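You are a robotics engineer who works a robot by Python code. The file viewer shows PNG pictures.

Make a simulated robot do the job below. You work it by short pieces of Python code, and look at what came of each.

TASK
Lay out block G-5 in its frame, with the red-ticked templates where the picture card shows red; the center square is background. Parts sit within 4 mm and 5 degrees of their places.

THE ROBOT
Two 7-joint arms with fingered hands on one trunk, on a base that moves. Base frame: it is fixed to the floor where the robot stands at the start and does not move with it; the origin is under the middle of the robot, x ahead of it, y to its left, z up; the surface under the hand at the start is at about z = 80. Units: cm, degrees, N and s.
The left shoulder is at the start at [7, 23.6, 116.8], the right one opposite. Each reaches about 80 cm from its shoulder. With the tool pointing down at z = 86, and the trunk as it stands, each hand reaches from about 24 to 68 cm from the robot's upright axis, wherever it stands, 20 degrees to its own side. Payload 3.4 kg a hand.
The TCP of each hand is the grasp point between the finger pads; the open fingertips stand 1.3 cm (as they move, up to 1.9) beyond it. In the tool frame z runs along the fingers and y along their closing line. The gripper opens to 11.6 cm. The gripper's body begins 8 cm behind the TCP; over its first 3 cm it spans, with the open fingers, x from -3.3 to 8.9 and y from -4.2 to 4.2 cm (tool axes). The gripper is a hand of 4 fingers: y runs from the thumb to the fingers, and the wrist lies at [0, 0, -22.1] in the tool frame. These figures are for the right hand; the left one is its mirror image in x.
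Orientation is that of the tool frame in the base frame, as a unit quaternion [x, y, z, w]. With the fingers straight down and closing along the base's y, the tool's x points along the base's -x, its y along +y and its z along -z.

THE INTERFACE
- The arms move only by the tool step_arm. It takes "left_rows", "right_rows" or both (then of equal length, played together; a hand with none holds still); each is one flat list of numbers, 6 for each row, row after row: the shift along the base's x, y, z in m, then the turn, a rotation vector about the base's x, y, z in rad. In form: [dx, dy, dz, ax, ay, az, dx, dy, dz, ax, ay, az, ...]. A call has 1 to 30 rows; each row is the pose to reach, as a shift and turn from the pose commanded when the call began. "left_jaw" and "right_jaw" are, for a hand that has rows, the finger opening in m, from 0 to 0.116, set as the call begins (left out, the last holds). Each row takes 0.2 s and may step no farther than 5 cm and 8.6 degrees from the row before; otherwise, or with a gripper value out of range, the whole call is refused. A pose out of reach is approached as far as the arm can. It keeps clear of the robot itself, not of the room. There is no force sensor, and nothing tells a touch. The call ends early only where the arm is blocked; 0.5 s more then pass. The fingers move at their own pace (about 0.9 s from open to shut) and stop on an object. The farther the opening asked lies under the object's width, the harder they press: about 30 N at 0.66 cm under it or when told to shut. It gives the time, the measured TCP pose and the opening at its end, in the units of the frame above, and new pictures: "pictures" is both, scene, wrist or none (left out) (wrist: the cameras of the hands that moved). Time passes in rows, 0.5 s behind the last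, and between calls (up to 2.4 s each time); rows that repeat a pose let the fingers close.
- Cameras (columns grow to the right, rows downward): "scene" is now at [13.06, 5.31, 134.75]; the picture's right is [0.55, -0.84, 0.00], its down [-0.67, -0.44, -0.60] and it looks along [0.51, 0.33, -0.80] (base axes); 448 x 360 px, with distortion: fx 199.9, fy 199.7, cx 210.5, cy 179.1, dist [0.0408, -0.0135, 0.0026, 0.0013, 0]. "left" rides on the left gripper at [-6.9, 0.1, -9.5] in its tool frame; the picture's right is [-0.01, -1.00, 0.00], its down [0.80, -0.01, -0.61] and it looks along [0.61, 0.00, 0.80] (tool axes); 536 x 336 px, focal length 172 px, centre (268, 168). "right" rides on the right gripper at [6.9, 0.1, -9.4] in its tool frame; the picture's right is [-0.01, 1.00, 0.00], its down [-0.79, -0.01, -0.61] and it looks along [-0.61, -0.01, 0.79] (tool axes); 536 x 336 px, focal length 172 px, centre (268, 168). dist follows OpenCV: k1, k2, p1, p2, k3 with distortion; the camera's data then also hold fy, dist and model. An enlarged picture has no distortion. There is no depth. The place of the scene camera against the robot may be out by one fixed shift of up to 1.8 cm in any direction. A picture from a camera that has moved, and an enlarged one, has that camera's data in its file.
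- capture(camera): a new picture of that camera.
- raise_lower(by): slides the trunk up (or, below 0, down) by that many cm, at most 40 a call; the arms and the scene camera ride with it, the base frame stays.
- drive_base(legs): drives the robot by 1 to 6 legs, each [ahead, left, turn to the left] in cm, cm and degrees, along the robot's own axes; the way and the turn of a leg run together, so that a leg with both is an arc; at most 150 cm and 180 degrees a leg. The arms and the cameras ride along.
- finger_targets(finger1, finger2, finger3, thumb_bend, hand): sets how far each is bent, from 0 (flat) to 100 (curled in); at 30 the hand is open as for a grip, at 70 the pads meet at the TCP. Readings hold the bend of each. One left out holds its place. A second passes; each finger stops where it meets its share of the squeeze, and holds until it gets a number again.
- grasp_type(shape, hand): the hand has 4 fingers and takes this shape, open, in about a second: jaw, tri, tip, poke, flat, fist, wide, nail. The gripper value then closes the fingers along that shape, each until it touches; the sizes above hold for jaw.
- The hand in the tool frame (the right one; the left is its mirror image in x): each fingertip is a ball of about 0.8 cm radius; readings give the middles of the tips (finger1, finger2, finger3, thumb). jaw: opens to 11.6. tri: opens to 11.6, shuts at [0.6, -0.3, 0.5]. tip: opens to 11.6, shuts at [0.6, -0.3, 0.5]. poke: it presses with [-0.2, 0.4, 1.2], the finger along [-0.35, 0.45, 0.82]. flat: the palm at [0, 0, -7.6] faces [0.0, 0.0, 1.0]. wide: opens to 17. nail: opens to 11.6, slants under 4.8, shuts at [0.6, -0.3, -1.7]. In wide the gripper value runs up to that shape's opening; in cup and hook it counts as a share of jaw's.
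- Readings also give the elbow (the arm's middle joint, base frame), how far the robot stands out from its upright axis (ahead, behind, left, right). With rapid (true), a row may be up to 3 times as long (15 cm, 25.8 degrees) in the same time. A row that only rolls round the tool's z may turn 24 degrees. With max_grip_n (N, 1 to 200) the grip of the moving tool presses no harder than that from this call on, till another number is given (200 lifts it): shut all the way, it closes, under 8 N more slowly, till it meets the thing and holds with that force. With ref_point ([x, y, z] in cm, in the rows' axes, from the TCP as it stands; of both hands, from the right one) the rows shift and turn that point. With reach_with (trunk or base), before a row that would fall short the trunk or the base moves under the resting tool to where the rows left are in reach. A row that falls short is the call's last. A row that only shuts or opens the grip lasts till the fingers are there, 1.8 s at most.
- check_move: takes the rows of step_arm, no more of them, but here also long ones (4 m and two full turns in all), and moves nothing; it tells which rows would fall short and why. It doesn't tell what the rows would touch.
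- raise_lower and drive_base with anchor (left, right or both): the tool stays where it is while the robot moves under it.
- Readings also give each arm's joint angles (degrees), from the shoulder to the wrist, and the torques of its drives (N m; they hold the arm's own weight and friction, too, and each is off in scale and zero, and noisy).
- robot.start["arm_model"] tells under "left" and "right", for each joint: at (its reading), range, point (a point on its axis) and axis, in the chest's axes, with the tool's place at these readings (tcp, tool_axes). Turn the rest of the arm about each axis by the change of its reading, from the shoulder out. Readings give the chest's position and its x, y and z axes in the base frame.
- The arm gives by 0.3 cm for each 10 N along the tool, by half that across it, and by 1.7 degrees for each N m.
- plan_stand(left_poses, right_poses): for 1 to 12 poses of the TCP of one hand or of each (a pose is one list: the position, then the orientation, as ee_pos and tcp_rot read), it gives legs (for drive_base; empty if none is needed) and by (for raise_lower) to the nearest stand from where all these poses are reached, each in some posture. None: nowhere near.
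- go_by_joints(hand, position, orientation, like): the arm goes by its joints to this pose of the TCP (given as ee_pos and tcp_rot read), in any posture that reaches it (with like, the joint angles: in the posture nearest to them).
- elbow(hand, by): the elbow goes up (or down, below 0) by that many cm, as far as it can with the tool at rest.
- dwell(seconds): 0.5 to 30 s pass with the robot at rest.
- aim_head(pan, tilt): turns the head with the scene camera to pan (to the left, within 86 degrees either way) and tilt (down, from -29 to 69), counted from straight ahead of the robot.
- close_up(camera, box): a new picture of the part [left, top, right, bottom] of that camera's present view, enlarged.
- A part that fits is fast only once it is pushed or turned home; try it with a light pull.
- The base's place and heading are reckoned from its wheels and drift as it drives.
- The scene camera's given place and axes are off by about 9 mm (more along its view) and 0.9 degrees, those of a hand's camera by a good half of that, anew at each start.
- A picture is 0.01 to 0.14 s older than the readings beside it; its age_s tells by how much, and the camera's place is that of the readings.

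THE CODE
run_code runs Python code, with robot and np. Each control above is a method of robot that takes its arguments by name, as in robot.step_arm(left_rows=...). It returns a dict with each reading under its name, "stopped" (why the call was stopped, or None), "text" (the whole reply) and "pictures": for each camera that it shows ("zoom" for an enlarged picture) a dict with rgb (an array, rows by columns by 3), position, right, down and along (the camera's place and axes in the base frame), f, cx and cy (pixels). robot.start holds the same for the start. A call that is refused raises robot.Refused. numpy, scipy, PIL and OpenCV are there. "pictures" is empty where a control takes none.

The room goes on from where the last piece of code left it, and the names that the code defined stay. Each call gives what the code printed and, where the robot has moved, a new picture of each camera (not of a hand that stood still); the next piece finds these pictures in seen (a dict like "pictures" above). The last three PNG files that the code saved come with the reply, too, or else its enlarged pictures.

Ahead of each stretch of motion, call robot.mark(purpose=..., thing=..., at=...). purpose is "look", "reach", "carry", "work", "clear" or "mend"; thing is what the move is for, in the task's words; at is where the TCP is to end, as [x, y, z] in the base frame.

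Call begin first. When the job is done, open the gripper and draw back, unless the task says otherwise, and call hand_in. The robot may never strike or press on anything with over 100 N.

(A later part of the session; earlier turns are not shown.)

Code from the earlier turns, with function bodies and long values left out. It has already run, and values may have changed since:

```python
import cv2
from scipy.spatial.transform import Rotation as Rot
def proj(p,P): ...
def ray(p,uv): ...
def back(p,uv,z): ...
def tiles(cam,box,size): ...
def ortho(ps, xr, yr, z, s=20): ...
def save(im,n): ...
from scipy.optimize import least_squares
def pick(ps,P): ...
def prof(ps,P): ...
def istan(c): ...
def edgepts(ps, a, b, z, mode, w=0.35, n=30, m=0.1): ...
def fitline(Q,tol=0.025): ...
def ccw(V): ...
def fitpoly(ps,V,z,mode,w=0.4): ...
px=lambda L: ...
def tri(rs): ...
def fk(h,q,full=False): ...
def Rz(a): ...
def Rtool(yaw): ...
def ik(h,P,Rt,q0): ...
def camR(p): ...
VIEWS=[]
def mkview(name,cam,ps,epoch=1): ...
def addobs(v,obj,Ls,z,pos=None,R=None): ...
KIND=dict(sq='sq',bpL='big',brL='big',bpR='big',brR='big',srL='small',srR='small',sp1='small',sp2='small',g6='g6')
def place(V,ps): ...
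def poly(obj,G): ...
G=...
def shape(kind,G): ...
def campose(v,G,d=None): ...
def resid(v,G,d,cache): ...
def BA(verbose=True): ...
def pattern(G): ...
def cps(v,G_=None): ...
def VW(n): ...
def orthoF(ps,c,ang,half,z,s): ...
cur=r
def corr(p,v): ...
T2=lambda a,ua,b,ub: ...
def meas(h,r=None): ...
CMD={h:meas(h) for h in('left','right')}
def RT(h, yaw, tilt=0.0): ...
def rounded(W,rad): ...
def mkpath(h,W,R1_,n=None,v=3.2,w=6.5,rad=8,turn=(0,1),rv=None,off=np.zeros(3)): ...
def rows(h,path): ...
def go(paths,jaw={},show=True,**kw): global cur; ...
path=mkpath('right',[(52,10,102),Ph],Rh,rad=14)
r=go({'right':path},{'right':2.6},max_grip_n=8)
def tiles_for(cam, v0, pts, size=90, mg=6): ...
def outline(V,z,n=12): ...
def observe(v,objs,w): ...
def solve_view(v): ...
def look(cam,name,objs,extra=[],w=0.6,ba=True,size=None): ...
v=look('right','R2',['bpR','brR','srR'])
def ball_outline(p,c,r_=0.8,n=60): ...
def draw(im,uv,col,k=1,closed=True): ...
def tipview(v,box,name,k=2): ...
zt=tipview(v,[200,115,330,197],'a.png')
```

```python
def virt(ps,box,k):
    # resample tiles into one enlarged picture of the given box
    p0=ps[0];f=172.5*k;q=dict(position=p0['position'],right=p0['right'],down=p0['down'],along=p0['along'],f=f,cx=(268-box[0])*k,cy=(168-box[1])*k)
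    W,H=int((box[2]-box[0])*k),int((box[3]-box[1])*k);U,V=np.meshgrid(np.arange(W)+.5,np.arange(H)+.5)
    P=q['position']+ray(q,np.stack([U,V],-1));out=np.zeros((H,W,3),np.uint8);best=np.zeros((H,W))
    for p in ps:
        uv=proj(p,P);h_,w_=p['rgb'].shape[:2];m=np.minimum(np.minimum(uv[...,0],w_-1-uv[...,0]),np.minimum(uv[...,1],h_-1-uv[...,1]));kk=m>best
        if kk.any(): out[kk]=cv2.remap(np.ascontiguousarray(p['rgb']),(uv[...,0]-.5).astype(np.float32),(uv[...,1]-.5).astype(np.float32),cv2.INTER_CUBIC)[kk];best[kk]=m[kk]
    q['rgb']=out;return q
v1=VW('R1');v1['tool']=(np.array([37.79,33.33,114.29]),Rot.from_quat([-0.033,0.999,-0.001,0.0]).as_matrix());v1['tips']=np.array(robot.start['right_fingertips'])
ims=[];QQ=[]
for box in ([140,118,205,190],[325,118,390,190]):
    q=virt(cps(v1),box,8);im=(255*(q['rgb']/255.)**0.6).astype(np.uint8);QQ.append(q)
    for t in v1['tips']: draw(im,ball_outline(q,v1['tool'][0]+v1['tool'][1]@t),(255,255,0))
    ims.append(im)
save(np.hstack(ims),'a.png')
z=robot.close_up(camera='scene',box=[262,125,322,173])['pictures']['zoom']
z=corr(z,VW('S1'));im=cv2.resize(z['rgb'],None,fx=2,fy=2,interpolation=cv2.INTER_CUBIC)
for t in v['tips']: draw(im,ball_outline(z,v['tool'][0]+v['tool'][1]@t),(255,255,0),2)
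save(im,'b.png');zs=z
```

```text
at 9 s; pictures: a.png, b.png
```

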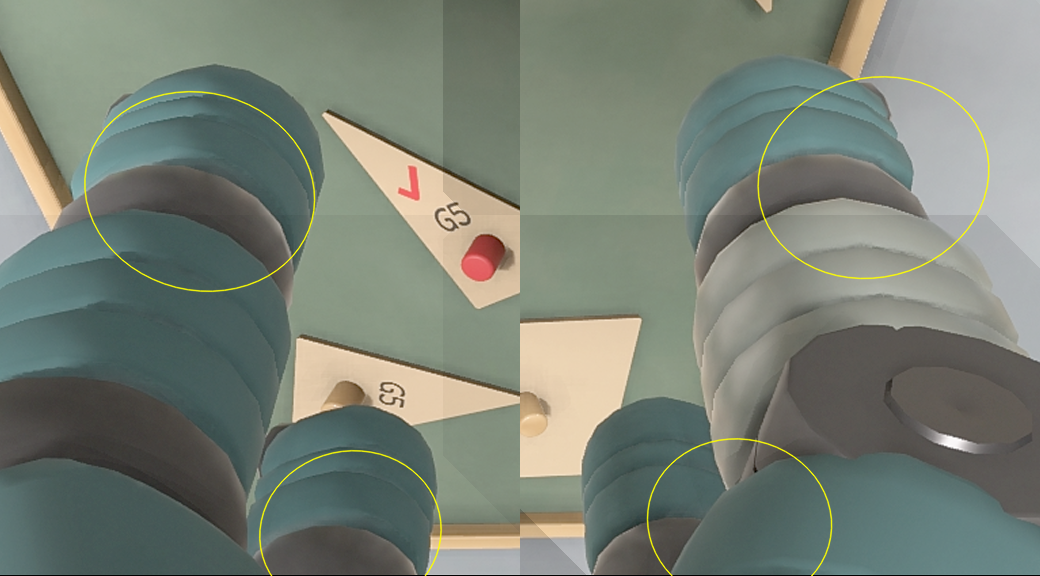

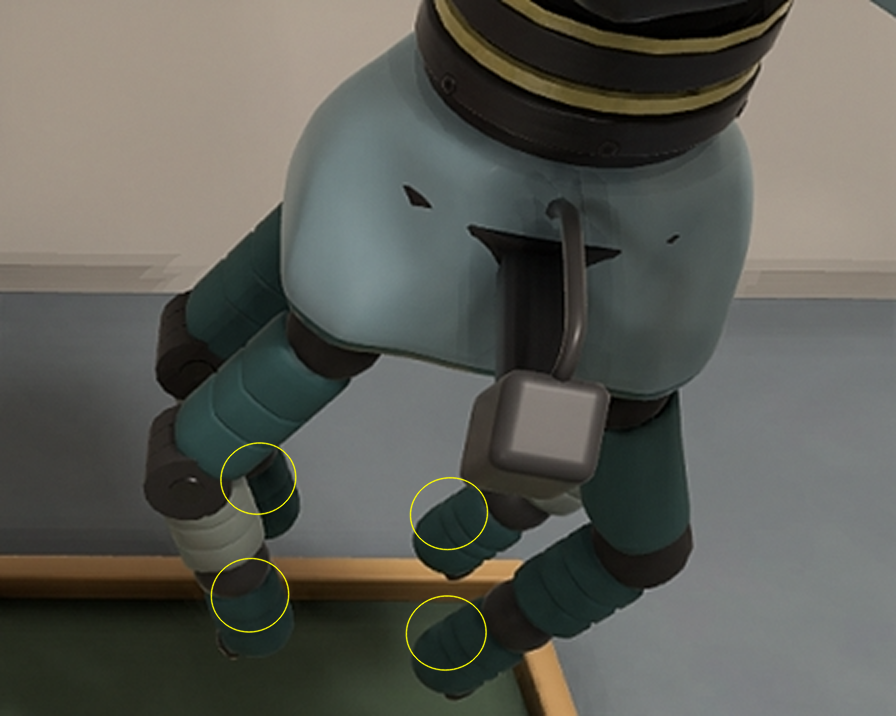

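```python
def cam_in_tool(v): P,R=v['tool'];return R.T@(v['pos']-P),R.T@v['R']
print(cam_in_tool(v),cam_in_tool(v1))
NOM={'right':cam_in_tool(v)}
SIL={'right':[],'left':[]}
def addsil(h,p,k,tip,uvs):
    uv=np.array(uvs,float)/k;D=np.c_[(uv[:,0]-p['cx'])/p['f'],(uv[:,1]-p['cy'])/p['f'],np.ones(len(uv))]
    SIL[h].append((np.array(tip),D/np.linalg.norm(D,axis=1,keepdims=True)))
t=v['tips']
addsil('right',zt,2,t[3],[(265,92),(310,103),(345,135),(360,180),(350,220)]);addsil('right',zt,2,t[0],[(765,89),(720,100),(680,135),(667,180),(677,220)])
addsil('right',zt,2,t[2],[(330,441),(370,458),(393,492),(396,520)]);addsil('right',zt,2,t[1],[(720,439),(680,456),(655,495),(652,520)])
t=v1['tips']
addsil('right',QQ[0],1,t[3],[(215,65),(270,80),(305,115),(323,165)]);addsil('right',QQ[0],1,t[2],[(355,405),(400,418),(428,450),(436,485)])
addsil('right',QQ[1],1,t[0],np.array([(790,57),(735,72),(697,108),(678,160)])-[520,0]);addsil('right',QQ[1],1,t[1],np.array([(660,397),(620,408),(592,440),(582,480)])-[520,0])
def mount(h,g=None):
    g=G if g is None else g;p,R=NOM[h];m=g[h];return p+R@m[:3],R@Rot.from_rotvec(np.radians(m[3:])).as_matrix()
def silres(h,g):
    if not SIL[h]: return np.zeros(0)
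    p,R=mount(h,g);return np.concatenate([np.linalg.norm(np.cross(D@R.T,tip-p),axis=1)-g['ball'][0] for tip,D in SIL[h]])
G['ball']=np.array([0.78])
def fsil(x):
    g=dict(G);g['right']=np.r_[x[:3],G['right'][3:]];g['ball']=x[3:];return silres('right',g)
s=least_squares(fsil,[0,0,0,0.8]);print(s.x,np.round(s.fun,2))
def BA(verbose=1):
    keys=list(G);sz=[len(G[k]) for k in keys];n0=sum(sz)
    x=np.concatenate([G[k] for k in keys]+[v['d'] for v in VIEWS]).astype(float)
    def un(x):
        g={};i=0
        for k,s in zip(keys,sz): g[k]=x[i:i+s];i+=s
        return g
    def sig(v): return np.array([1.5]*3+[1.]*3) if v['cam']=='scene' else np.array([v.get('sp',0.07)]*3+[0.12]*3)
    def pri(g): return np.r_[g['left']/([.35,.35,.6]+[.4]*3),g['right']/([.35,.35,.6]+[.4]*3),g['ep']/[1,1,1],(g['z'][2]-g['z'][1]-0.3)/0.05,(g['ball']-0.78)/0.04,silres('left',g)/0.08,silres('right',g)/0.08]
    def f(x):
        g=un(x);c={};return np.concatenate([resid(v,g,x[n0+6*j:n0+6*j+6],c) for j,v in enumerate(VIEWS)]+[x[n0+6*j:n0+6*j+6]/sig(v) for j,v in enumerate(VIEWS)]+[pri(g)])
    ns=[2*len(v['obs']) for v in VIEWS];off=np.r_[0,np.cumsum(ns)];no=off[-1]
    uses=[{o if o not in('mid','inn','out') else 'frame' for o,_,_ in v['obs']} for v in VIEWS];own=np.repeat(keys,sz)
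    for it in range(6):
        r0=f(x);J=np.zeros((len(r0),len(x)));g=un(x)
        for i in range(n0):
            y=x.copy();y[i]+=1e-5;k=own[i]
            if k.split('@')[0] in KIND or k=='frame':
                gy=un(y);c={}
                for j,v in enumerate(VIEWS):
                    if k in uses[j]: J[off[j]:off[j+1],i]=(resid(v,gy,y[n0+6*j:n0+6*j+6],c)-r0[off[j]:off[j+1]])/1e-5
            else: J[:,i]=(f(y)-r0)/1e-5
        c={}
        for j,v in enumerate(VIEWS):
            for a in range(6):
                d=x[n0+6*j:n0+6*j+6].copy();d[a]+=1e-5
                J[off[j]:off[j+1],n0+6*j+a]=(resid(v,g,d,c)-r0[off[j]:off[j+1]])/1e-5;J[no+6*j+a,n0+6*j+a]=1/sig(v)[a]
        w=np.ones(len(r0));w[:no]=1/np.sqrt(1+(r0[:no]/(1.5 if it>0 else 5))**2)
        Jw=J*w[:,None];H=Jw.T@Jw+1e-4*np.eye(len(x));dx=np.linalg.solve(H,-Jw.T@(w*r0));x+=dx
        if it>0 and np.abs(dx).max()<1e-2: break
    r0=f(x);G.update({k:a.copy() for k,a in un(x).items()});SD=un(np.sqrt(np.diag(np.linalg.inv(H))))
    for j,v in enumerate(VIEWS): v['d']=x[n0+6*j:n0+6*j+6].copy();v['rms']=np.sqrt(np.mean(r0[off[j]:off[j+1]]**2))
    if verbose:
        for k in (keys if verbose==2 else ['z','frame','pat','left','right']+sorted(uses[-1]-{'frame'})): print(k,np.round(G[k],2),'+-',np.round(SD[k],2))
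        for v in (VIEWS if verbose==2 else VIEWS[-2:]): print(v['name'],len(v['obs']),round(v['rms'],2),np.round(v['d'],2))
    return SD
SD=BA(2)
z=corr(zs,VW('S1'));im=cv2.resize(z['rgb'],None,fx=2,fy=2,interpolation=cv2.INTER_CUBIC)
for t in v['tips']: draw(im,ball_outline(z,v['tool'][0]+v['tool'][1]@t),(255,255,0),2)
save(im,'b.png');zt=tipview(v,[200,115,330,197],'a.png')
```

```text
(array([ 6.90130775,  0.14473038, -9.50392574]), array([[-0.00808669, -0.79331889, -0.60875261],
       [ 0.99996587, -0.00538435, -0.00626677],
       [ 0.00169381, -0.60878251,  0.79333536]])) (array([ 6.95395237,  0.1603509 , -9.45988023]), array([[-0.0095    , -0.79590337, -0.60534913],
       [ 0.99995487, -0.00760395, -0.00569516],
       [-0.00007025, -0.60537591,  0.79593969]]))
[ 0.29817783 -0.00953734 -1.00510391  0.78398233] [-0.01 -0.01 -0.01 -0.02 -0.06  0.01  0.01  0.03  0.02 -0.01  0.02  0.04  0.05  0.03  0.02  0.02  0.02  0.01 -0.02  0.01  0.    0.03  0.01 -0.01 -0.03 -0.01 -0.04 -0.06
 -0.06 -0.01  0.    0.01 -0.01  0.01]
big [9.03 6.02] +- [0.02 0.02]
small [6.48 4.32] +- [0.02 0.01]
pat [15.25] +- [0.03]
z [80.76 81.67 81.97] +- [0.12 0.12 0.13]
frame [43.25 29.68  4.1 ] +- [0.07 0.06 0.13]
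ep [-0.4  -0.12  0.01] +- [0.1  0.11 0.1 ]
left [-0.4   0.42 -0.61  0.15 -0.11  0.03] +- [0.11 0.13 0.11 0.14 0.12 0.13]
right [ 0.29 -0.03 -0.95 -0.38  0.12  0.  ] +- [0.03 0.04 0.08 0.09 0.11 0.11]
s_sq [7.87] +- [0.02]
s_g6 [6.11 6.11] +- [0.03 0.03]
sq [63.08 53.68  6.53] +- [0.11 0.09 0.17]
bpL [ 54.57  46.54 174.12] +- [0.09 0.08 0.15]
brL [32.36 55.46 12.13] +- [0.1  0.1  0.14]
bpR [65.14  8.42 73.43] +- [0.09 0.07 0.14]
brR [  57.99   15.17 -153.86] +- [0.08 0.06 0.15]
srL [42.44 54.69 17.82] +- [0.1  0.09 0.16]
srR [54.57  4.92 97.89] +- [0.08 0.07 0.18]
sp1 [ 44.67  12.61 114.52] +- [0.07 0.06 0.16]
sp2 [35.51 11.87 52.82] +- [0.07 0.07 0.15]
g6 [42.09  4.02 64.12] +- [0.08 0.07 0.18]
ball [0.79] +- [0.02]
R0 38 0.22 [-0.01 -0.03 -0.03 -0.05 -0.06  0.02]
S0 33 0.23 [ 0.91  0.36  1.8   0.29 -0.59  0.9 ]
L0 10 0.23 [ 0.    0.03  0.    0.05 -0.01 -0.05]
R1 32 0.16 [ 0.04  0.01  0.03  0.03 -0.01 -0.01]
S1 35 0.26 [ 1.15  0.21  1.77 -0.03 -0.72  0.91]
L1 14 0.17 [-0.01 -0.01  0.02 -0.05 -0.01  0.04]
R2 5 0.17 [-0.03  0.   -0.02  0.02  0.05 -0.02]
at 9 s; pictures: b.png, a.png
```

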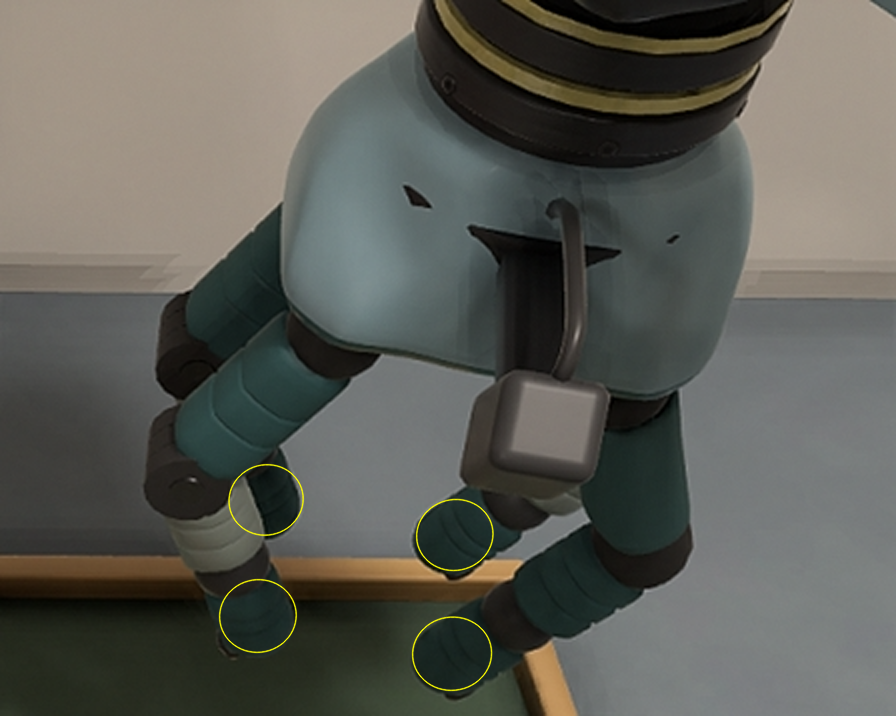

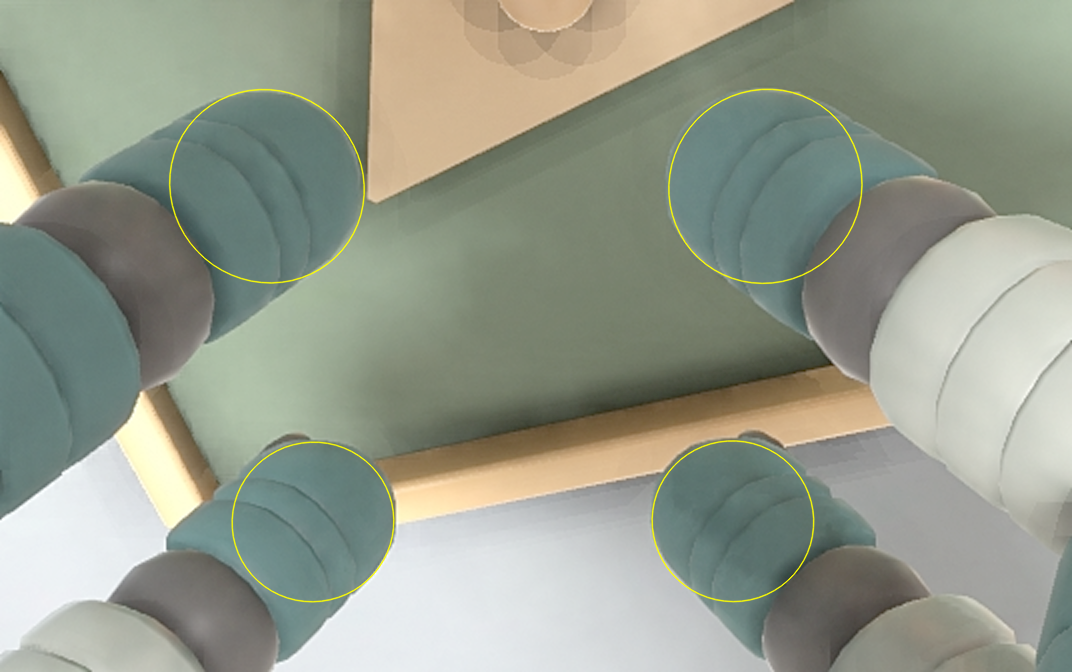

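```python
PIN={'right':np.array([1.87,0.0,0.45]),'left':np.array([-1.87,0.0,0.45])}
def toolpose(v):
    pos,R=campose(v,G);p,Rm=mount(v['cam']);Rt=R@Rm.T;return pos-Rt@p,Rt
def bias(v):
    h=v['cam'];P,R=toolpose(v);Pc,Rc=v['cmd'];return (P+R@PIN[h])-(Pc+Rc@PIN[h]),np.degrees(Rot.from_matrix(R@Rc.T).as_rotvec())
b,br=bias(v);print(b,br)
GZ=1.15
Rg=RT('right',-10,10);tgt=np.r_[G['bpR'][:2],G['z'][0]+GZ]-b
path=mkpath('right',[tgt+[0,0,2.5],tgt],Rg,n=7,turn=(0,0.7),off=PIN['right'],rad=2)
robot.mark(purpose='reach',thing='plain large template G5 (far right)',at=path[-1][0].tolist())
r=go({'right':path})
v=look('right','R3',['bpR','brR']);SD=BA()
P,R=toolpose(v);print('pinch - knob',P+R@PIN['right']-np.r_[G['bpR'][:2],G['z'][0]],bias(v))
zt=tipview(v,[200,85,330,167],'a.png')
```

```text
[-0.26112893 -0.09434846  0.02064007] [0.17841692 0.49255348 0.11078279]
right n 7 t 11.5 err [-0.09  0.02 -0.05] [ 0.27 -0.16  0.23] open 2.75 q [79.9, 31.3, -96.1, 60.9, 80.5, -68.6, -43.8] 
  tips [[1.85, 2.11, 0.39], [-1.86, 2.09, 0.38], [-1.9, -2.11, 0.45], [1.86, -2.06, 0.43]] [61.0, 61.0, 61.0, 61.0]
R3 tiles 10 edges [('bpR', 0), ('bpR', 1), ('bpR', 2), ('brR', 0)]
z [80.76 81.67 81.97] +- [0.1  0.1  0.11]
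frame [43.26 29.67  4.1 ] +- [0.07 0.05 0.11]
pat [15.25] +- [0.03]
left [-0.41  0.42 -0.63  0.15 -0.11  0.04] +- [0.1  0.13 0.11 0.14 0.11 0.12]
right [ 0.29 -0.03 -0.96 -0.39  0.12 -0.  ] +- [0.03 0.04 0.08 0.09 0.11 0.1 ]
bpR [65.16  8.41 73.43] +- [0.07 0.05 0.13]
brR [  58.01   15.16 -153.86] +- [0.07 0.05 0.14]
R2 5 0.19 [-0.01 -0.01 -0.02  0.02  0.03 -0.03]
R3 4 0.05 [-0.02  0.02 -0.01  0.    0.01  0.03]
pinch - knob [0.07605939 0.04778289 1.10957306] (array([-0.16671729, -0.06343767, -0.02162242]), array([0.33349624, 0.13981631, 0.13076061]))
at 12 s; pictures: scene, right, a.png
```

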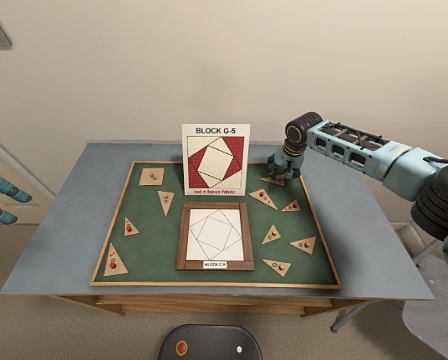

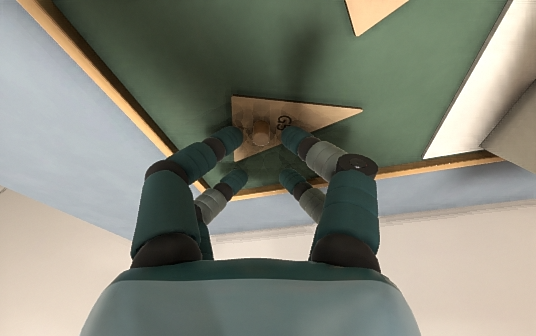

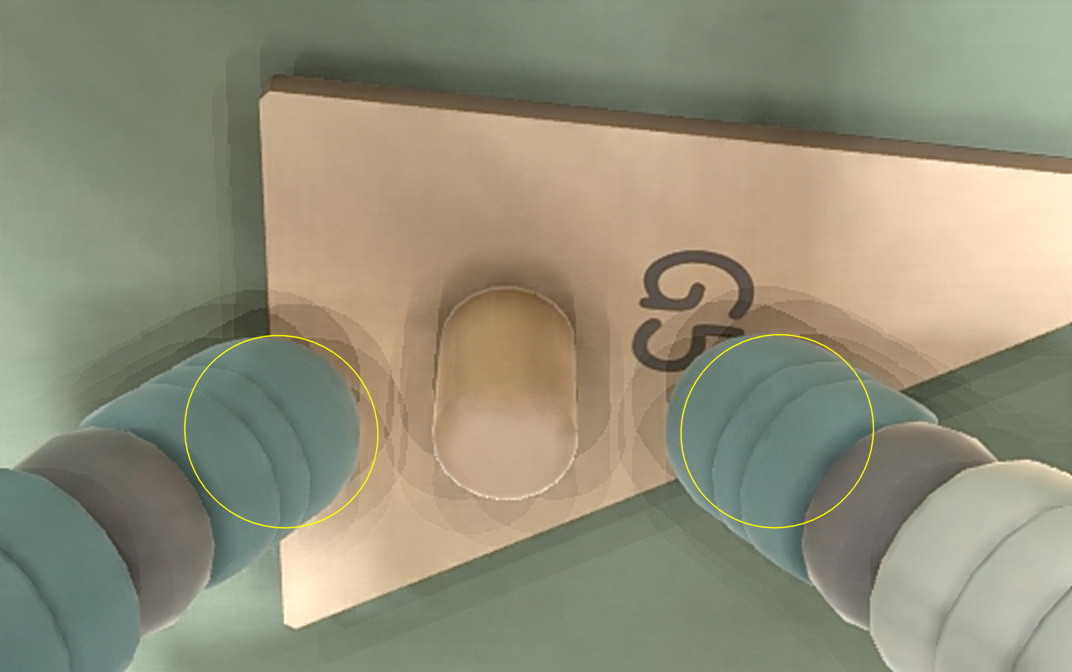

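```python
def tipview(v,box,name,k=2):
    z=corr(robot.close_up(camera=v['cam'],box=box)['pictures']['zoom'],v)
    im=cv2.resize(z['rgb'],None,fx=k,fy=k,interpolation=cv2.INTER_CUBIC);im=(255*(im/255.)**0.7).astype(np.uint8)
    P,R=toolpose(v)
    for t in v['tips']: draw(im,ball_outline(z,P+R@t),(255,255,0),k)
    save(im,name);return z
r=go({'right':[CMD['right']]},{'right':0.5},max_grip_n=8)
def fit_piece(v,obj,kind,pose0,z0,free6=True,w=0.5,show=None):
    # pose of one template in a single view: x,y,z of the top's incentre, turn, and tilts
    ps=cps(v);pos,R=campose(v,G);V0=shape(kind,G);x=np.r_[pose0[:2],z0,pose0[2],0,0]
    def verts(x): return np.c_[V0,np.zeros(len(V0))]@(Rot.from_rotvec(np.radians([x[4],x[5],0])).as_matrix()@Rz(x[3])).T+x[:3]
    for ww in (w,0.2):
        W=verts(x);zz=x[2];Vp=pos+(W-pos)*((zz-pos[2])/(W[:,2]-pos[2]))[:,None];obs=[]
        for i in range(len(V0)):
            a,b=Vp[i,:2],Vp[(i+1)%len(V0),:2];L=fitline(edgepts(ps,a,b,zz,'tan',ww,n=50,m=0.05),0.012)
            if L is None or len(L[2])<8: continue
            d=(b-a)/np.linalg.norm(b-a)
            if abs(d[0]*L[1][1]-d[1]*L[1][0])>0.15 or np.ptp(L[2]@d)<0.9: continue
            s=(L[2]-L[0])@L[1];E=np.array([L[0]+L[1]*s.min(),L[0]+L[1]*s.max()]);D=np.c_[E,[zz,zz]]-pos
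            obs.append((i,D/np.linalg.norm(D,axis=1,keepdims=True),round(np.ptp(s),1)))
        def f(y):
            W=verts(y);o=[]
            for i,D,_ in obs:
                n=np.cross(W[i]-pos,W[(i+1)%len(W)]-pos);o.append(D@n/np.linalg.norm(n)/0.0004)
            return np.r_[np.concatenate(o) if o else [],(y[2]-z0)/(0.3 if free6 else 0.001),y[4:]/(2 if free6 else 0.001),(y[:2]-pose0[:2])/1,(y[3]-pose0[2])/10]
        s=least_squares(f,x);x=s.x
    sd=np.sqrt(np.diag(np.linalg.inv(s.jac.T@s.jac)))
    print(obj,'pose',np.round(x,2),'sd',np.round(sd,2),'edges',[(i,l) for i,_,l in obs],'res',np.round(np.abs(s.fun[:2*len(obs)]).max() if obs else 0,1))
    return x,verts(x)
v=look('right','R4',['bpR','brR'],ba=False);v['d']=np.zeros(6)
x,W=fit_piece(v,'bpR','big',G['bpR'],G['z'][0]);print(G['bpR'],bias(v))
zt=tipview(v,[200,85,330,167],'a.png')
```

```text
right n 1 t 13.0 err [-0.1   0.01 -0.05] [ 0.28 -0.04  0.24] open 0.99 q [79.9, 31.3, -96.1, 61.0, 80.5, -68.6, -43.7] 
  tips [[1.9, 1.19, 0.36], [-1.97, 0.57, 0.21], [-1.89, -0.66, 0.17], [1.94, -1.12, 0.43]] [68.0, 71.0, 71.0, 66.0]
R4 tiles 10 edges [('bpR', 0), ('bpR', 1), ('bpR', 2)]
bpR pose [65.16  8.44 80.88 74.6  -1.   -0.07] sd [0.02 0.01 0.03 0.1  0.2  0.31] edges [(0, np.float64(5.5)), (1, np.float64(9.8)), (2, np.float64(8.1))] res 0.0
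[65.15827708  8.40600748 73.42778076] (array([-0.15359443, -0.09590912, -0.01286636]), array([0.33378811, 0.13852598, 0.10778751]))
at 13 s; pictures: scene, right, a.png
```

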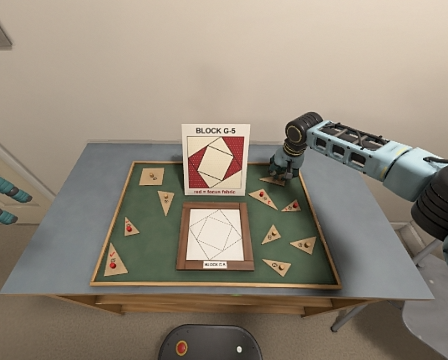

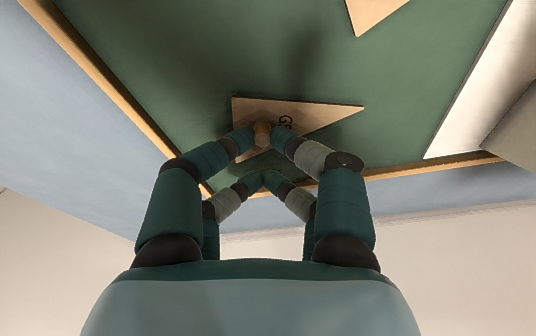

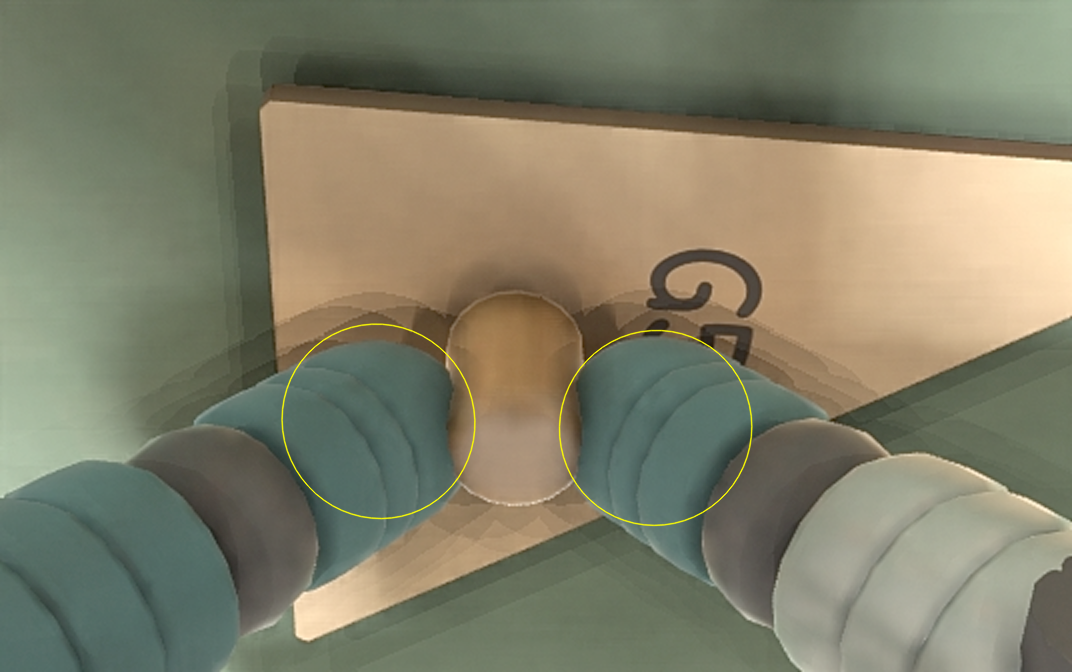

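```python
def slot(kind,i,out=0.):
    C,M,I=pattern(G)
    if kind=='sq':
        d=I[0]-I[1];c=np.zeros(2)
    else:
        A_,B_=(C,M) if kind=='big' else (M,I)
        a,s_,l_=A_[i],B_[i],B_[i-1];d=l_-a;e=s_-a;la,lb=np.linalg.norm(d),np.linalg.norm(e);r_=(la+lb-np.hypot(la,lb))/2
        c=a+(r_-out)*(d/la+e/lb)
    return np.r_[place(c[None],G['frame'])[0],np.degrees(np.arctan2(d[1],d[0]))+G['frame'][2]]
def pR(x): return Rot.from_rotvec(np.radians([x[4],x[5],0])).as_matrix()@Rz(x[3])
def goal(h,x,tg,z,level=1.):
    # commanded pinch point and turn that bring the held template from x to tg
    dR=Rot.from_rotvec(np.radians([x[4],x[5],0])*(1-level)).as_matrix()@Rz(tg[2])@pR(x).T
    P,R=CMD[h];pin=P+R@PIN[h]
    lev=np.array([0,0,GZ]);tp=np.r_[tg[:2],z]
    return pin+(tp+dR@pR(x)@lev)-(x[:3]+pR(x)@lev),dR@R
for k in('big','small'):
    for i in range(4): print(k,i,np.round(slot(k,i),2))
print(slot('sq',0))
tg=slot('big',3,-0.05);ZP=G['z'][1]+0.3
pin,Rn=goal('right',x,tg,ZP+0.9)
p0=CMD['right'][0]+CMD['right'][1]@PIN['right']
path=mkpath('right',[p0+[0,0,5],(52,11,88),pin+[0,0,3.5],pin],Rn,off=PIN['right'],rad=6,turn=(0.2,0.85),v=2.8)
robot.mark(purpose='carry',thing='plain large template G5 to the near-right corner of the frame',at=(path[-1][0]-[0,0,0.9]).tolist())
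r=go({'right':path})
v=look('right','R5',['mid','inn','sp2','sp1'],extra=outline(place(shape('big',G),tg),ZP+0.9));SD=BA()
x,W=fit_piece(v,'bpR','big',tg,ZP+0.9);print(slot('big',3,-0.05),ZP,bias(v))
save(orthoF(cps(v),tg,G['frame'][2],8,G['z'][1],60),'a.png')
```

```text
big 0 [ 49.14  24.58 184.1 ]
big 1 [ 48.35  35.55 -85.9 ]
big 2 [37.38 34.76  4.1 ]
big 3 [38.17 23.79 94.1 ]
small 0 [  48.82   28.96 -142.21]
small 1 [ 43.96  35.23 -52.21]
small 2 [37.7  30.37 37.79]
small 3 [ 42.56  24.1  127.79]
[ 43.2605307   29.6678347  -18.52235277]
right n 15 t 16.5 err [-0.19 -0.13  0.25] [-0.04  0.01 -0.21] open 0.46 q [82.8, 34.4, -103.3, 124.6, 65.0, -77.9, -1.1] 
  tips [[1.85, 0.96, 0.38], [-1.88, 0.98, 0.41], [-1.9, -1.04, 0.4], [1.87, -1.06, 0.49]] [69.0, 68.0, 68.0, 69.0]
R5 tiles 22 edges [('mid', 1), ('mid', 2), ('mid', 3), ('inn', 1), ('inn', 2), ('sp2', 0), ('sp2', 1), ('sp2', 2), ('sp1', 0), ('sp1', 1), ('sp1', 2)]
z [80.76 81.67 81.97] +- [0.09 0.09 0.1 ]
frame [43.25 29.66  4.12] +- [0.06 0.05 0.11]
pat [15.25] +- [0.02]
left [-0.4   0.43 -0.61  0.15 -0.1   0.02] +- [0.1  0.13 0.1  0.14 0.11 0.12]
right [ 0.29 -0.03 -0.95 -0.41  0.12 -0.01] +- [0.03 0.04 0.08 0.07 0.1  0.09]
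sp1 [ 44.67  12.59 114.54] +- [0.06 0.04 0.13]
sp2 [35.51 11.84 52.84] +- [0.06 0.05 0.13]
R3 4 0.06 [-0.03  0.02 -0.    0.    0.01  0.03]
R5 11 0.24 [ 0.03  0.01 -0.03 -0.   -0.04 -0.05]
bpR pose [37.95 23.94 82.86 94.22 -1.14 -0.41] sd [0.14 0.03 0.3  0.27 0.71 1.89] edges [(0, np.float64(4.1)), (2, np.float64(4.7))] res 0.1
[38.20314333 23.83320631 94.12208786] 81.96919344758078 (array([-0.2372971 , -0.13881074,  0.08410334]), array([ 0.12302498,  0.25927606, -0.23662204]))
at 16 s; pictures: scene, right, a.png
```

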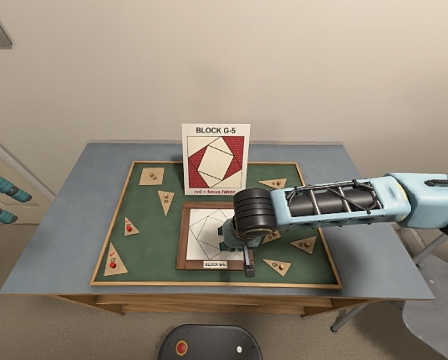

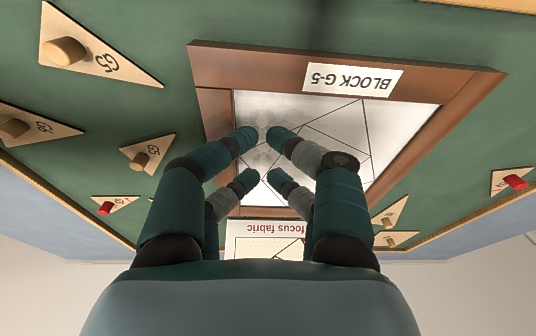

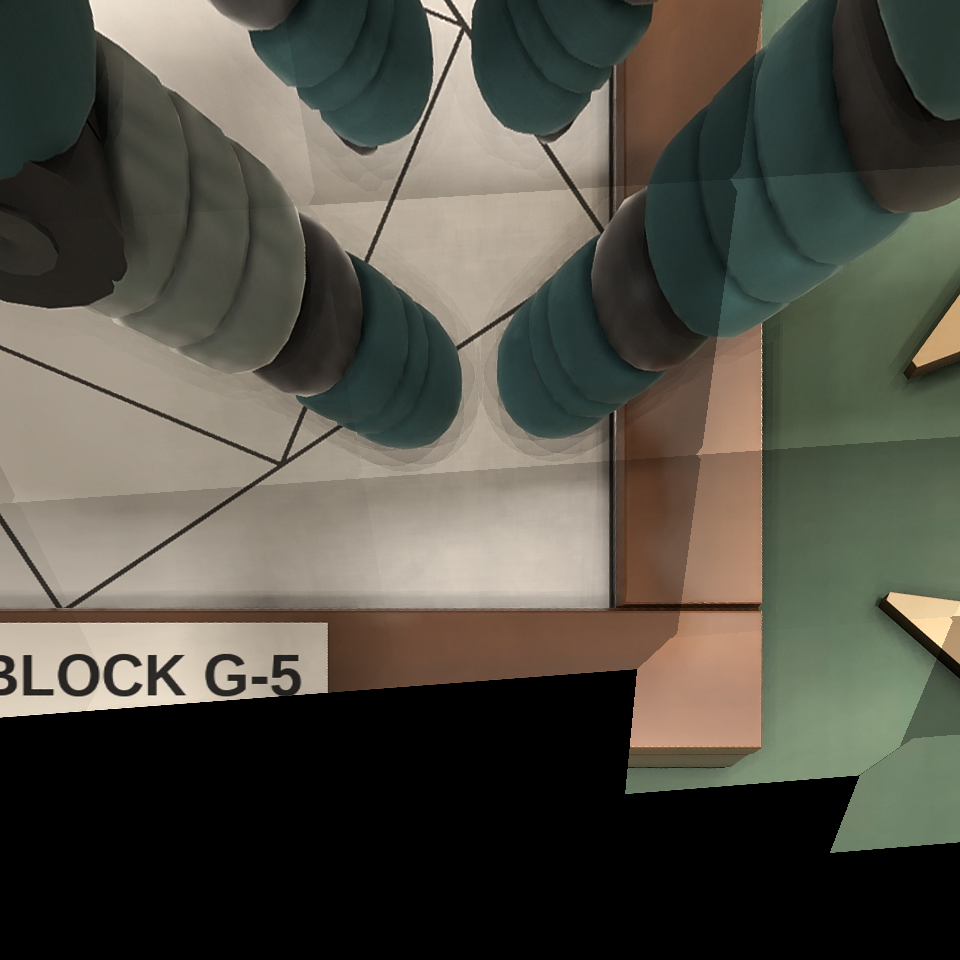

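```python
vs=look('scene','S2',['mid','inn','brR','srR','bpL','sq','srL','brL'],extra=outline(*poly('bpR',G)),w=0.4);SD=BA(0)
save(orthoF(cps(vs),G['bpR'],0,9,G['z'][0],45),'a.png')
xx,_=fit_piece(vs,'bpR','big',G['bpR'],G['z'][0],free6=False,w=0.8);print(G['bpR'])
q=virt(cps(VW('R3')),[215,90,315,160],10);save((255*(q['rgb']/255.)**0.7).astype(np.uint8),'b.png')
```

```text
S2 tiles 14 edges [('mid', 0), ('mid', 1), ('mid', 2), ('mid', 3), ('inn', 0), ('inn', 1), ('inn', 3), ('bpL', 0), ('bpL', 1), ('bpL', 2), ('sq', 0), ('sq', 1), ('sq', 2), ('sq', 3), ('srL', 0), ('srL', 1), ('srL', 2), ('brL', 0), ('brL', 1), ('brL', 2)]
bpR pose [65.06  8.19 80.76 68.07 -0.   -0.  ] sd [0.93 0.37 0.   0.76 0.   0.  ] edges [(0, np.float64(3.2))] res 0.0
[65.15005548  8.40457545 73.43331704]
at 16 s; pictures: a.png, b.png
```

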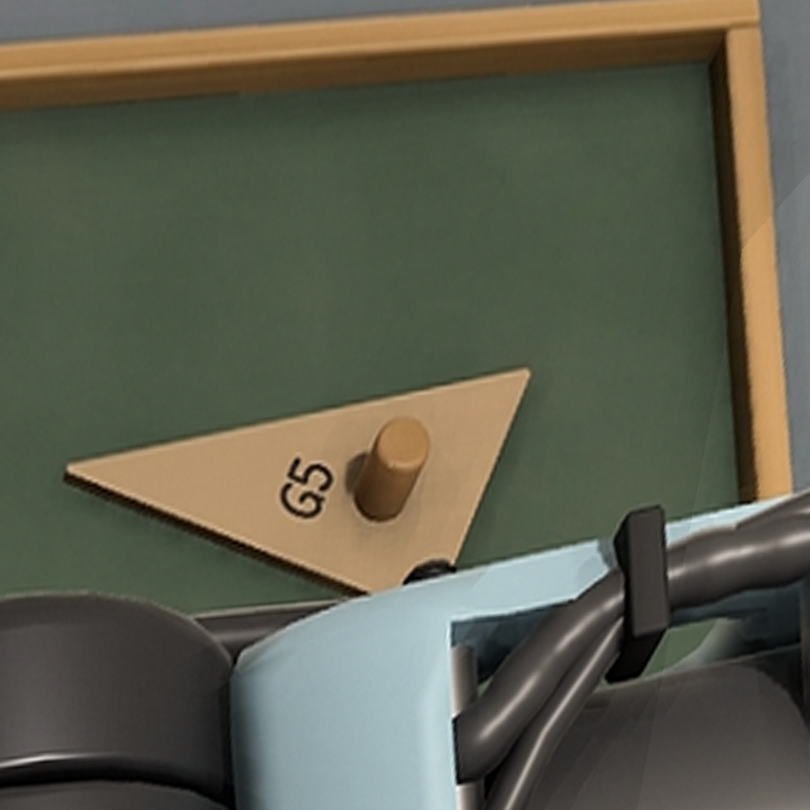

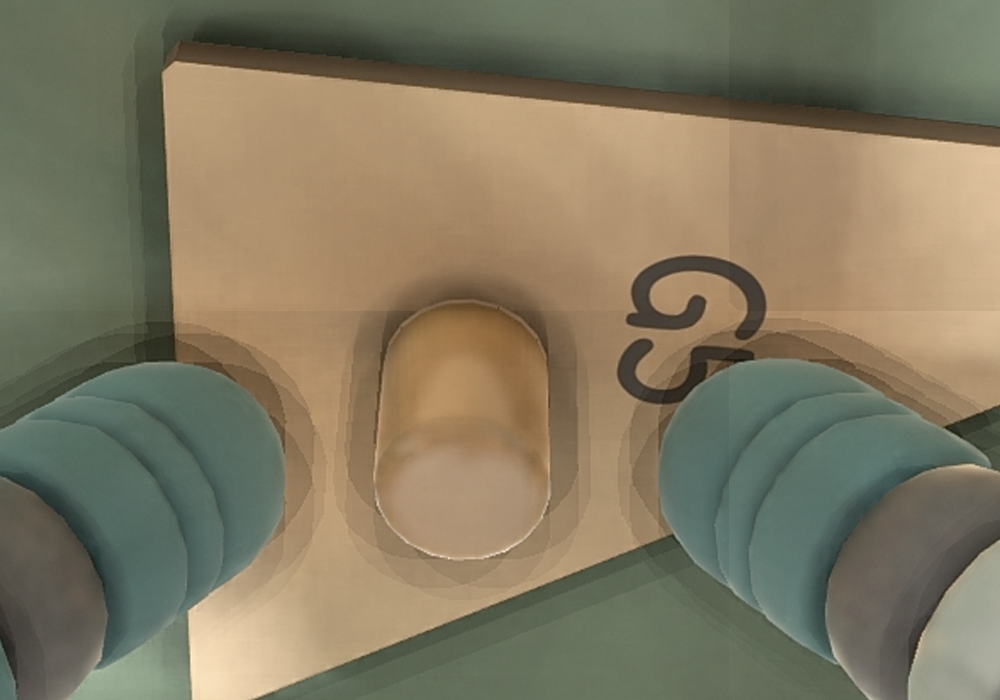

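```python
xx,_=fit_piece(vs,'bpR','big',np.array([63.15,9.0,66.5]),G['z'][0],free6=False,w=0.5)
for v_ in VIEWS: v_['obs']=[(('bpR_old' if o=='bpR' else o),i,D) for o,i,D in v_['obs']]
KIND['bpR_old']='big';G['bpR_old']=G['bpR'].copy();G['bpR']=xx[[0,1,3]].copy()
im=q['rgb'].copy();im=(255*(im/255.)**0.7).astype(np.uint8)
t=np.linspace(0,2*np.pi,50)
for hh,col in((0,(0,255,0)),(1.3,(255,0,0)),(1.5,(0,0,255))):
    draw(im,proj(q,np.c_[G['bpR_old'][0]+0.6*np.cos(t),G['bpR_old'][1]+0.6*np.sin(t),np.full(50,G['z'][0]+hh)]),col)
save(im,'a.png')
zt=tipview(v,[215,110,315,200],'b.png')
```

```text
bpR pose [63.13  8.96 80.76 68.11 -0.    0.  ] sd [0.02 0.02 0.   0.23 0.   0.  ] edges [(0, np.float64(4.4)), (1, np.float64(9.6)), (2, np.float64(7.1))] res 0.4
at 16 s; pictures: a.png, b.png
```

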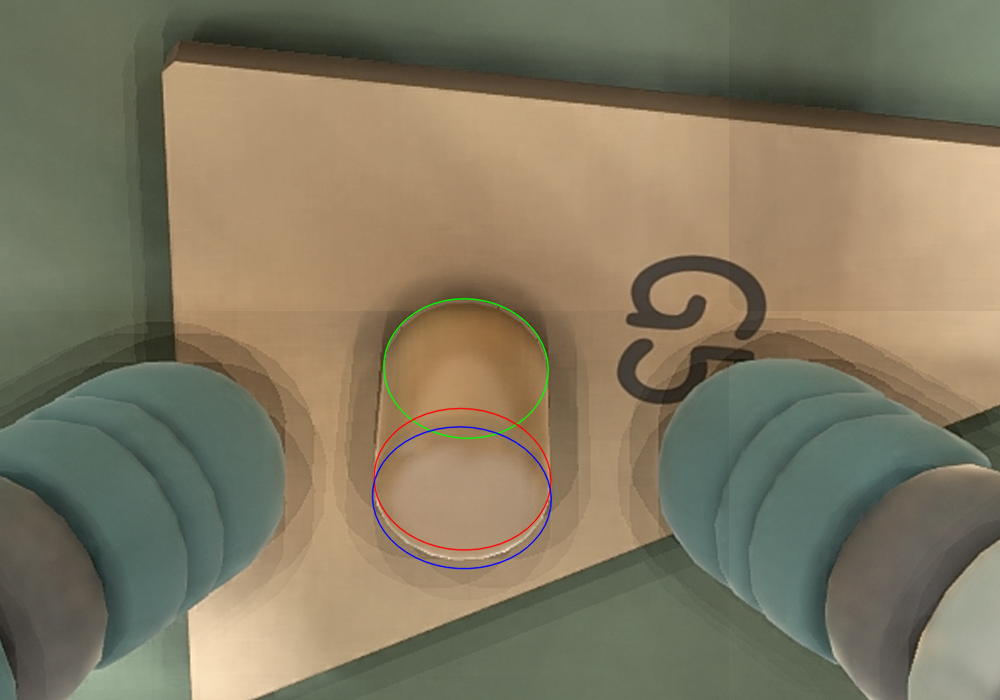

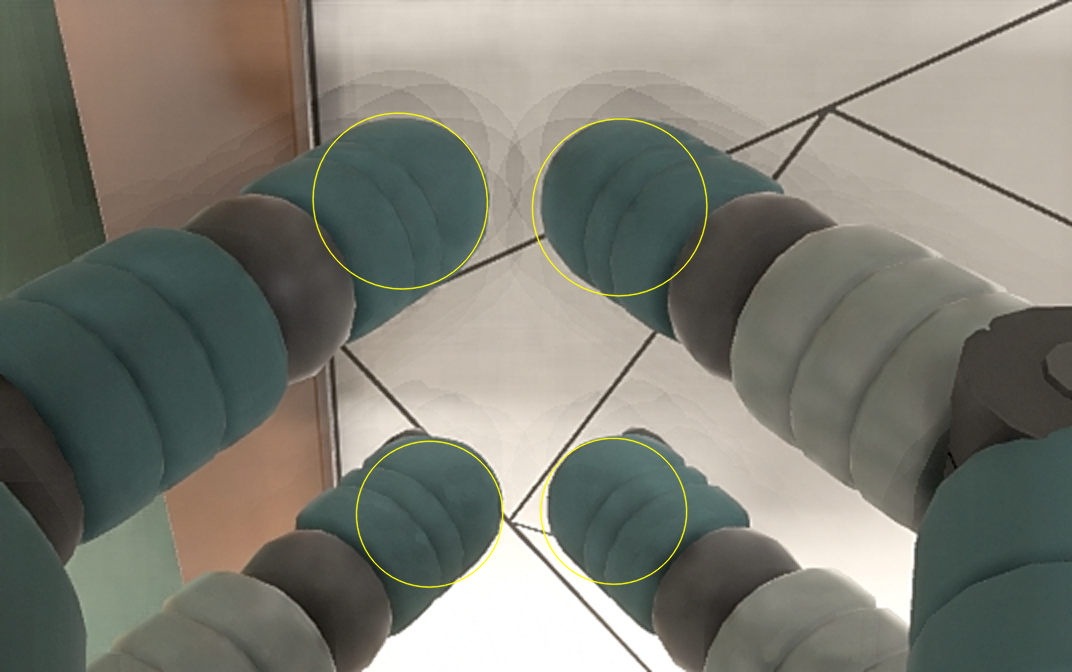

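```python
GZ=0.98
def pinch(h): return CMD[h][0]+CMD[h][1]@PIN[h]
b=bias(VW('R3'))[0]
Rg=RT('right',-15,10);tgt=np.r_[G['bpR'][:2],G['z'][0]+GZ]-b
p0=pinch('right')
path=mkpath('right',[p0+[1,-1,3.5],(53,11,87.5),tgt+[0,0,5.5],tgt],Rg,off=PIN['right'],rad=5,turn=(0.1,0.75),v=2.8)
robot.mark(purpose='mend',thing='plain large template G5 that slipped from the pinch',at=path[-1][0].tolist())
r=go({'right':path},{'right':2.4})
v=look('right','R6',['bpR','brR']);SD=BA()
def pk(v,o): P,R=toolpose(v);d=P+R@PIN[v['cam']]-np.r_[G[o][:2],G['z'][0]];print('pinch - knob',np.round(d,3),'bias',np.round(bias(v)[0],2),np.round(bias(v)[1],2));return d
d=pk(v,'bpR')
zt=tipview(v,[200,85,330,167],'a.png')
```

```text
right n 14 t 19.7 err [-0.11 -0.18  0.15] [-0.17  0.19  0.1 ] open 2.46 q [81.0, 34.6, -97.7, 69.1, 79.0, -69.9, -33.4] 
  tips [[1.87, 1.89, 0.51], [-1.84, 1.97, 0.46], [-1.88, -2.06, 0.52], [1.96, -2.0, 0.49]] [62.0, 62.0, 62.0, 62.0]
R6 tiles 11 edges [('bpR', 0), ('bpR', 1), ('bpR', 2), ('brR', 0), ('brR', 2)]
z [80.74 81.65 81.95] +- [0.08 0.08 0.1 ]
frame [43.25 29.67  4.13] +- [0.06 0.04 0.1 ]
pat [15.25] +- [0.02]
left [-0.41  0.42 -0.59  0.15 -0.09  0.02] +- [0.1  0.13 0.1  0.14 0.11 0.12]
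right [ 0.29 -0.03 -0.94 -0.41  0.13 -0.01] +- [0.03 0.04 0.08 0.07 0.09 0.09]
bpR [63.15  8.99 68.17] +- [0.06 0.05 0.16]
brR [  58.     15.17 -153.84] +- [0.06 0.04 0.12]
S2 20 0.38 [ 1.15  0.2   1.73 -0.01 -0.72  0.92]
R6 5 0.15 [ 0.04 -0.06  0.05 -0.01 -0.04 -0.  ]
pinch - knob [ 0.013 -0.181  1.137] bias [-0.14 -0.22  0.12] [-0.01  0.31 -0.1 ]
at 20 s; pictures: scene, right, a.png
```

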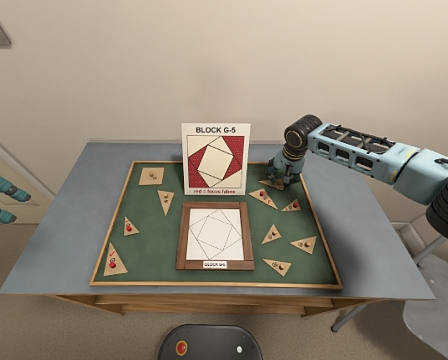

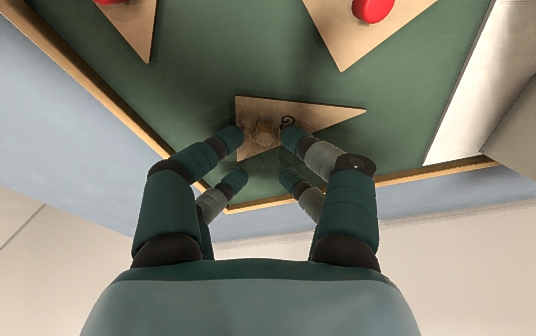

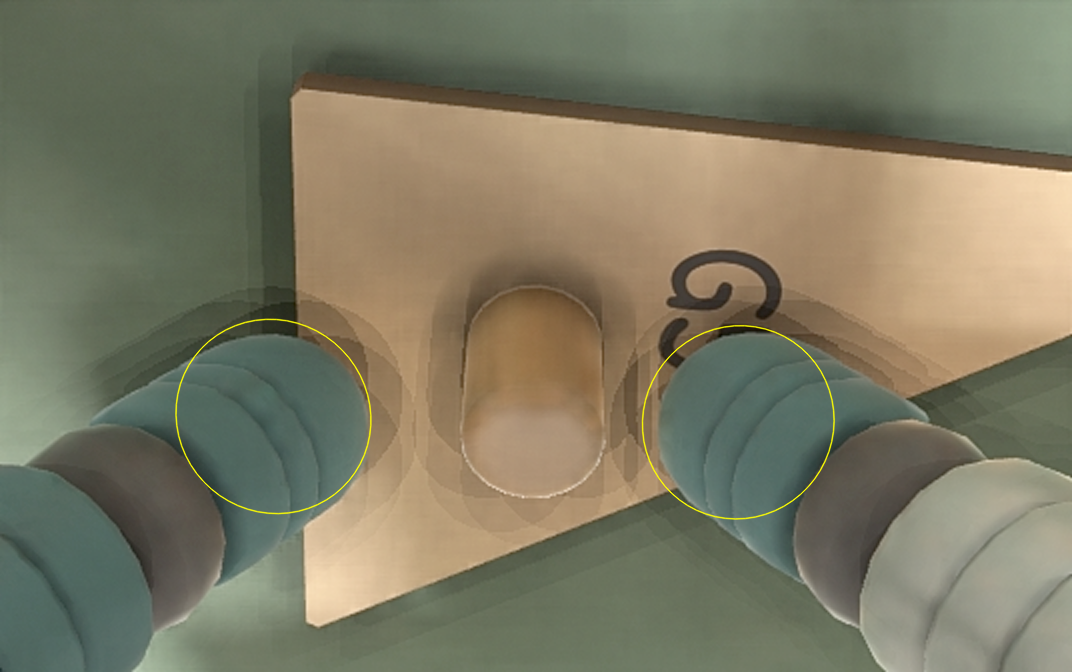

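```python
def nudge(h,dp,dR=np.eye(3),n=2):
    return mkpath(h,[pinch(h)+dp],dR@CMD[h][1],n=n,off=PIN[h])
r=go({'right':nudge('right',np.array([0,0,0.95])-d,n=1)})
v=look('right','R7',['bpR','brR']);SD=BA(0);d=pk(v,'bpR')
print(cur['right_joint torques'])
z=robot.close_up(camera='scene',box=[262,150,312,190])
```

```text
right n 1 t 20.2 err [-0.02 -0.11  0.25] [-0.06  0.17  0.11] open 2.46 q [80.8, 34.3, -97.6, 68.8, 78.9, -69.7, -33.3] 
  tips [[1.88, 1.87, 0.36], [-1.84, 1.97, 0.46], [-1.88, -2.06, 0.52], [1.96, -2.0, 0.49]] [63.0, 62.0, 62.0, 62.0]
R7 tiles 11 edges [('bpR', 0), ('bpR', 1), ('bpR', 2), ('brR', 0), ('brR', 2)]
pinch - knob [0.007 0.038 1.019] bias [-0.12 -0.19  0.2 ] [ 0.13  0.36 -0.07]
[16.63, 0.07, 5.03, -0.87, 0.21, 0.11, -0.13]
at 20 s; pictures: scene, 226_zoom.png, 227_zoom.png, 228_zoom.png
```

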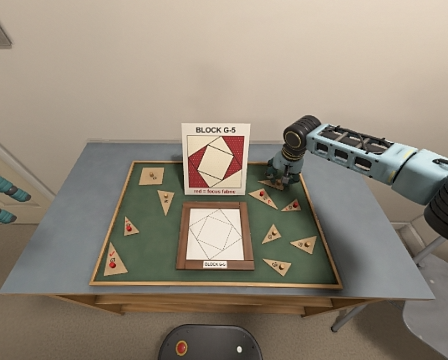

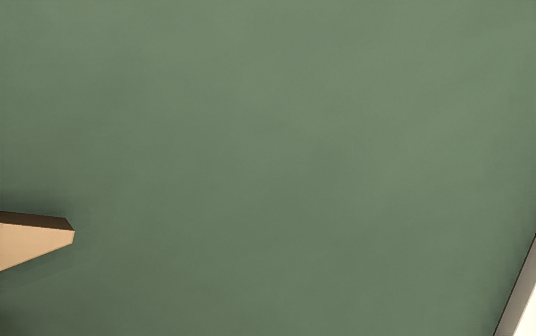

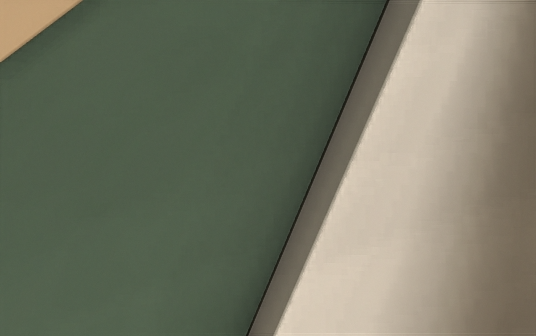

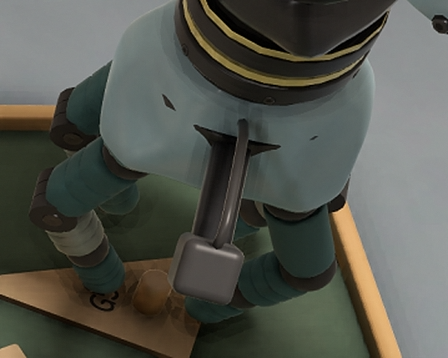

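```python
r=go({'right':nudge('right',np.array([0,0,0.1]),n=1)},{'right':0.0},max_grip_n=3)
v=look('right','R8',['bpR','brR'],ba=False);v['d']=VW('R7')['d'].copy()
x,W=fit_piece(v,'bpR','big',G['bpR'],G['z'][0]);print(G['bpR']);d=pk(v,'bpR')
zt=tipview(v,[200,85,330,200],'a.png')
```

```text
right n 1 t 20.9 err [-0.19 -0.11  0.16] [-0.03  0.29 -0.  ] open 1.58 q [80.9, 34.4, -97.6, 69.0, 78.9, -69.9, -33.2] 
  tips [[1.9, 1.42, 0.42], [-1.87, 1.3, 0.52], [-1.92, -1.29, 0.54], [1.96, -2.0, 0.49]] [66.0, 67.0, 67.0, 63.0]
R8 tiles 11 edges [('bpR', 0), ('bpR', 1), ('bpR', 2), ('brR', 0), ('brR', 2)]
bpR pose [63.14  9.07 80.75 68.33 -0.04  0.08] sd [0.01 0.01 0.03 0.1  0.18 0.33] edges [(0, np.float64(5.4)), (1, np.float64(9.8)), (2, np.float64(8.1))] res 0.0
[63.1601732   8.98538618 68.19852299]
pinch - knob [-0.066  0.168  1.098] bias [-0.2  -0.06  0.18] [0.11 0.47 0.05]
at 21 s; pictures: scene, right, a.png
```

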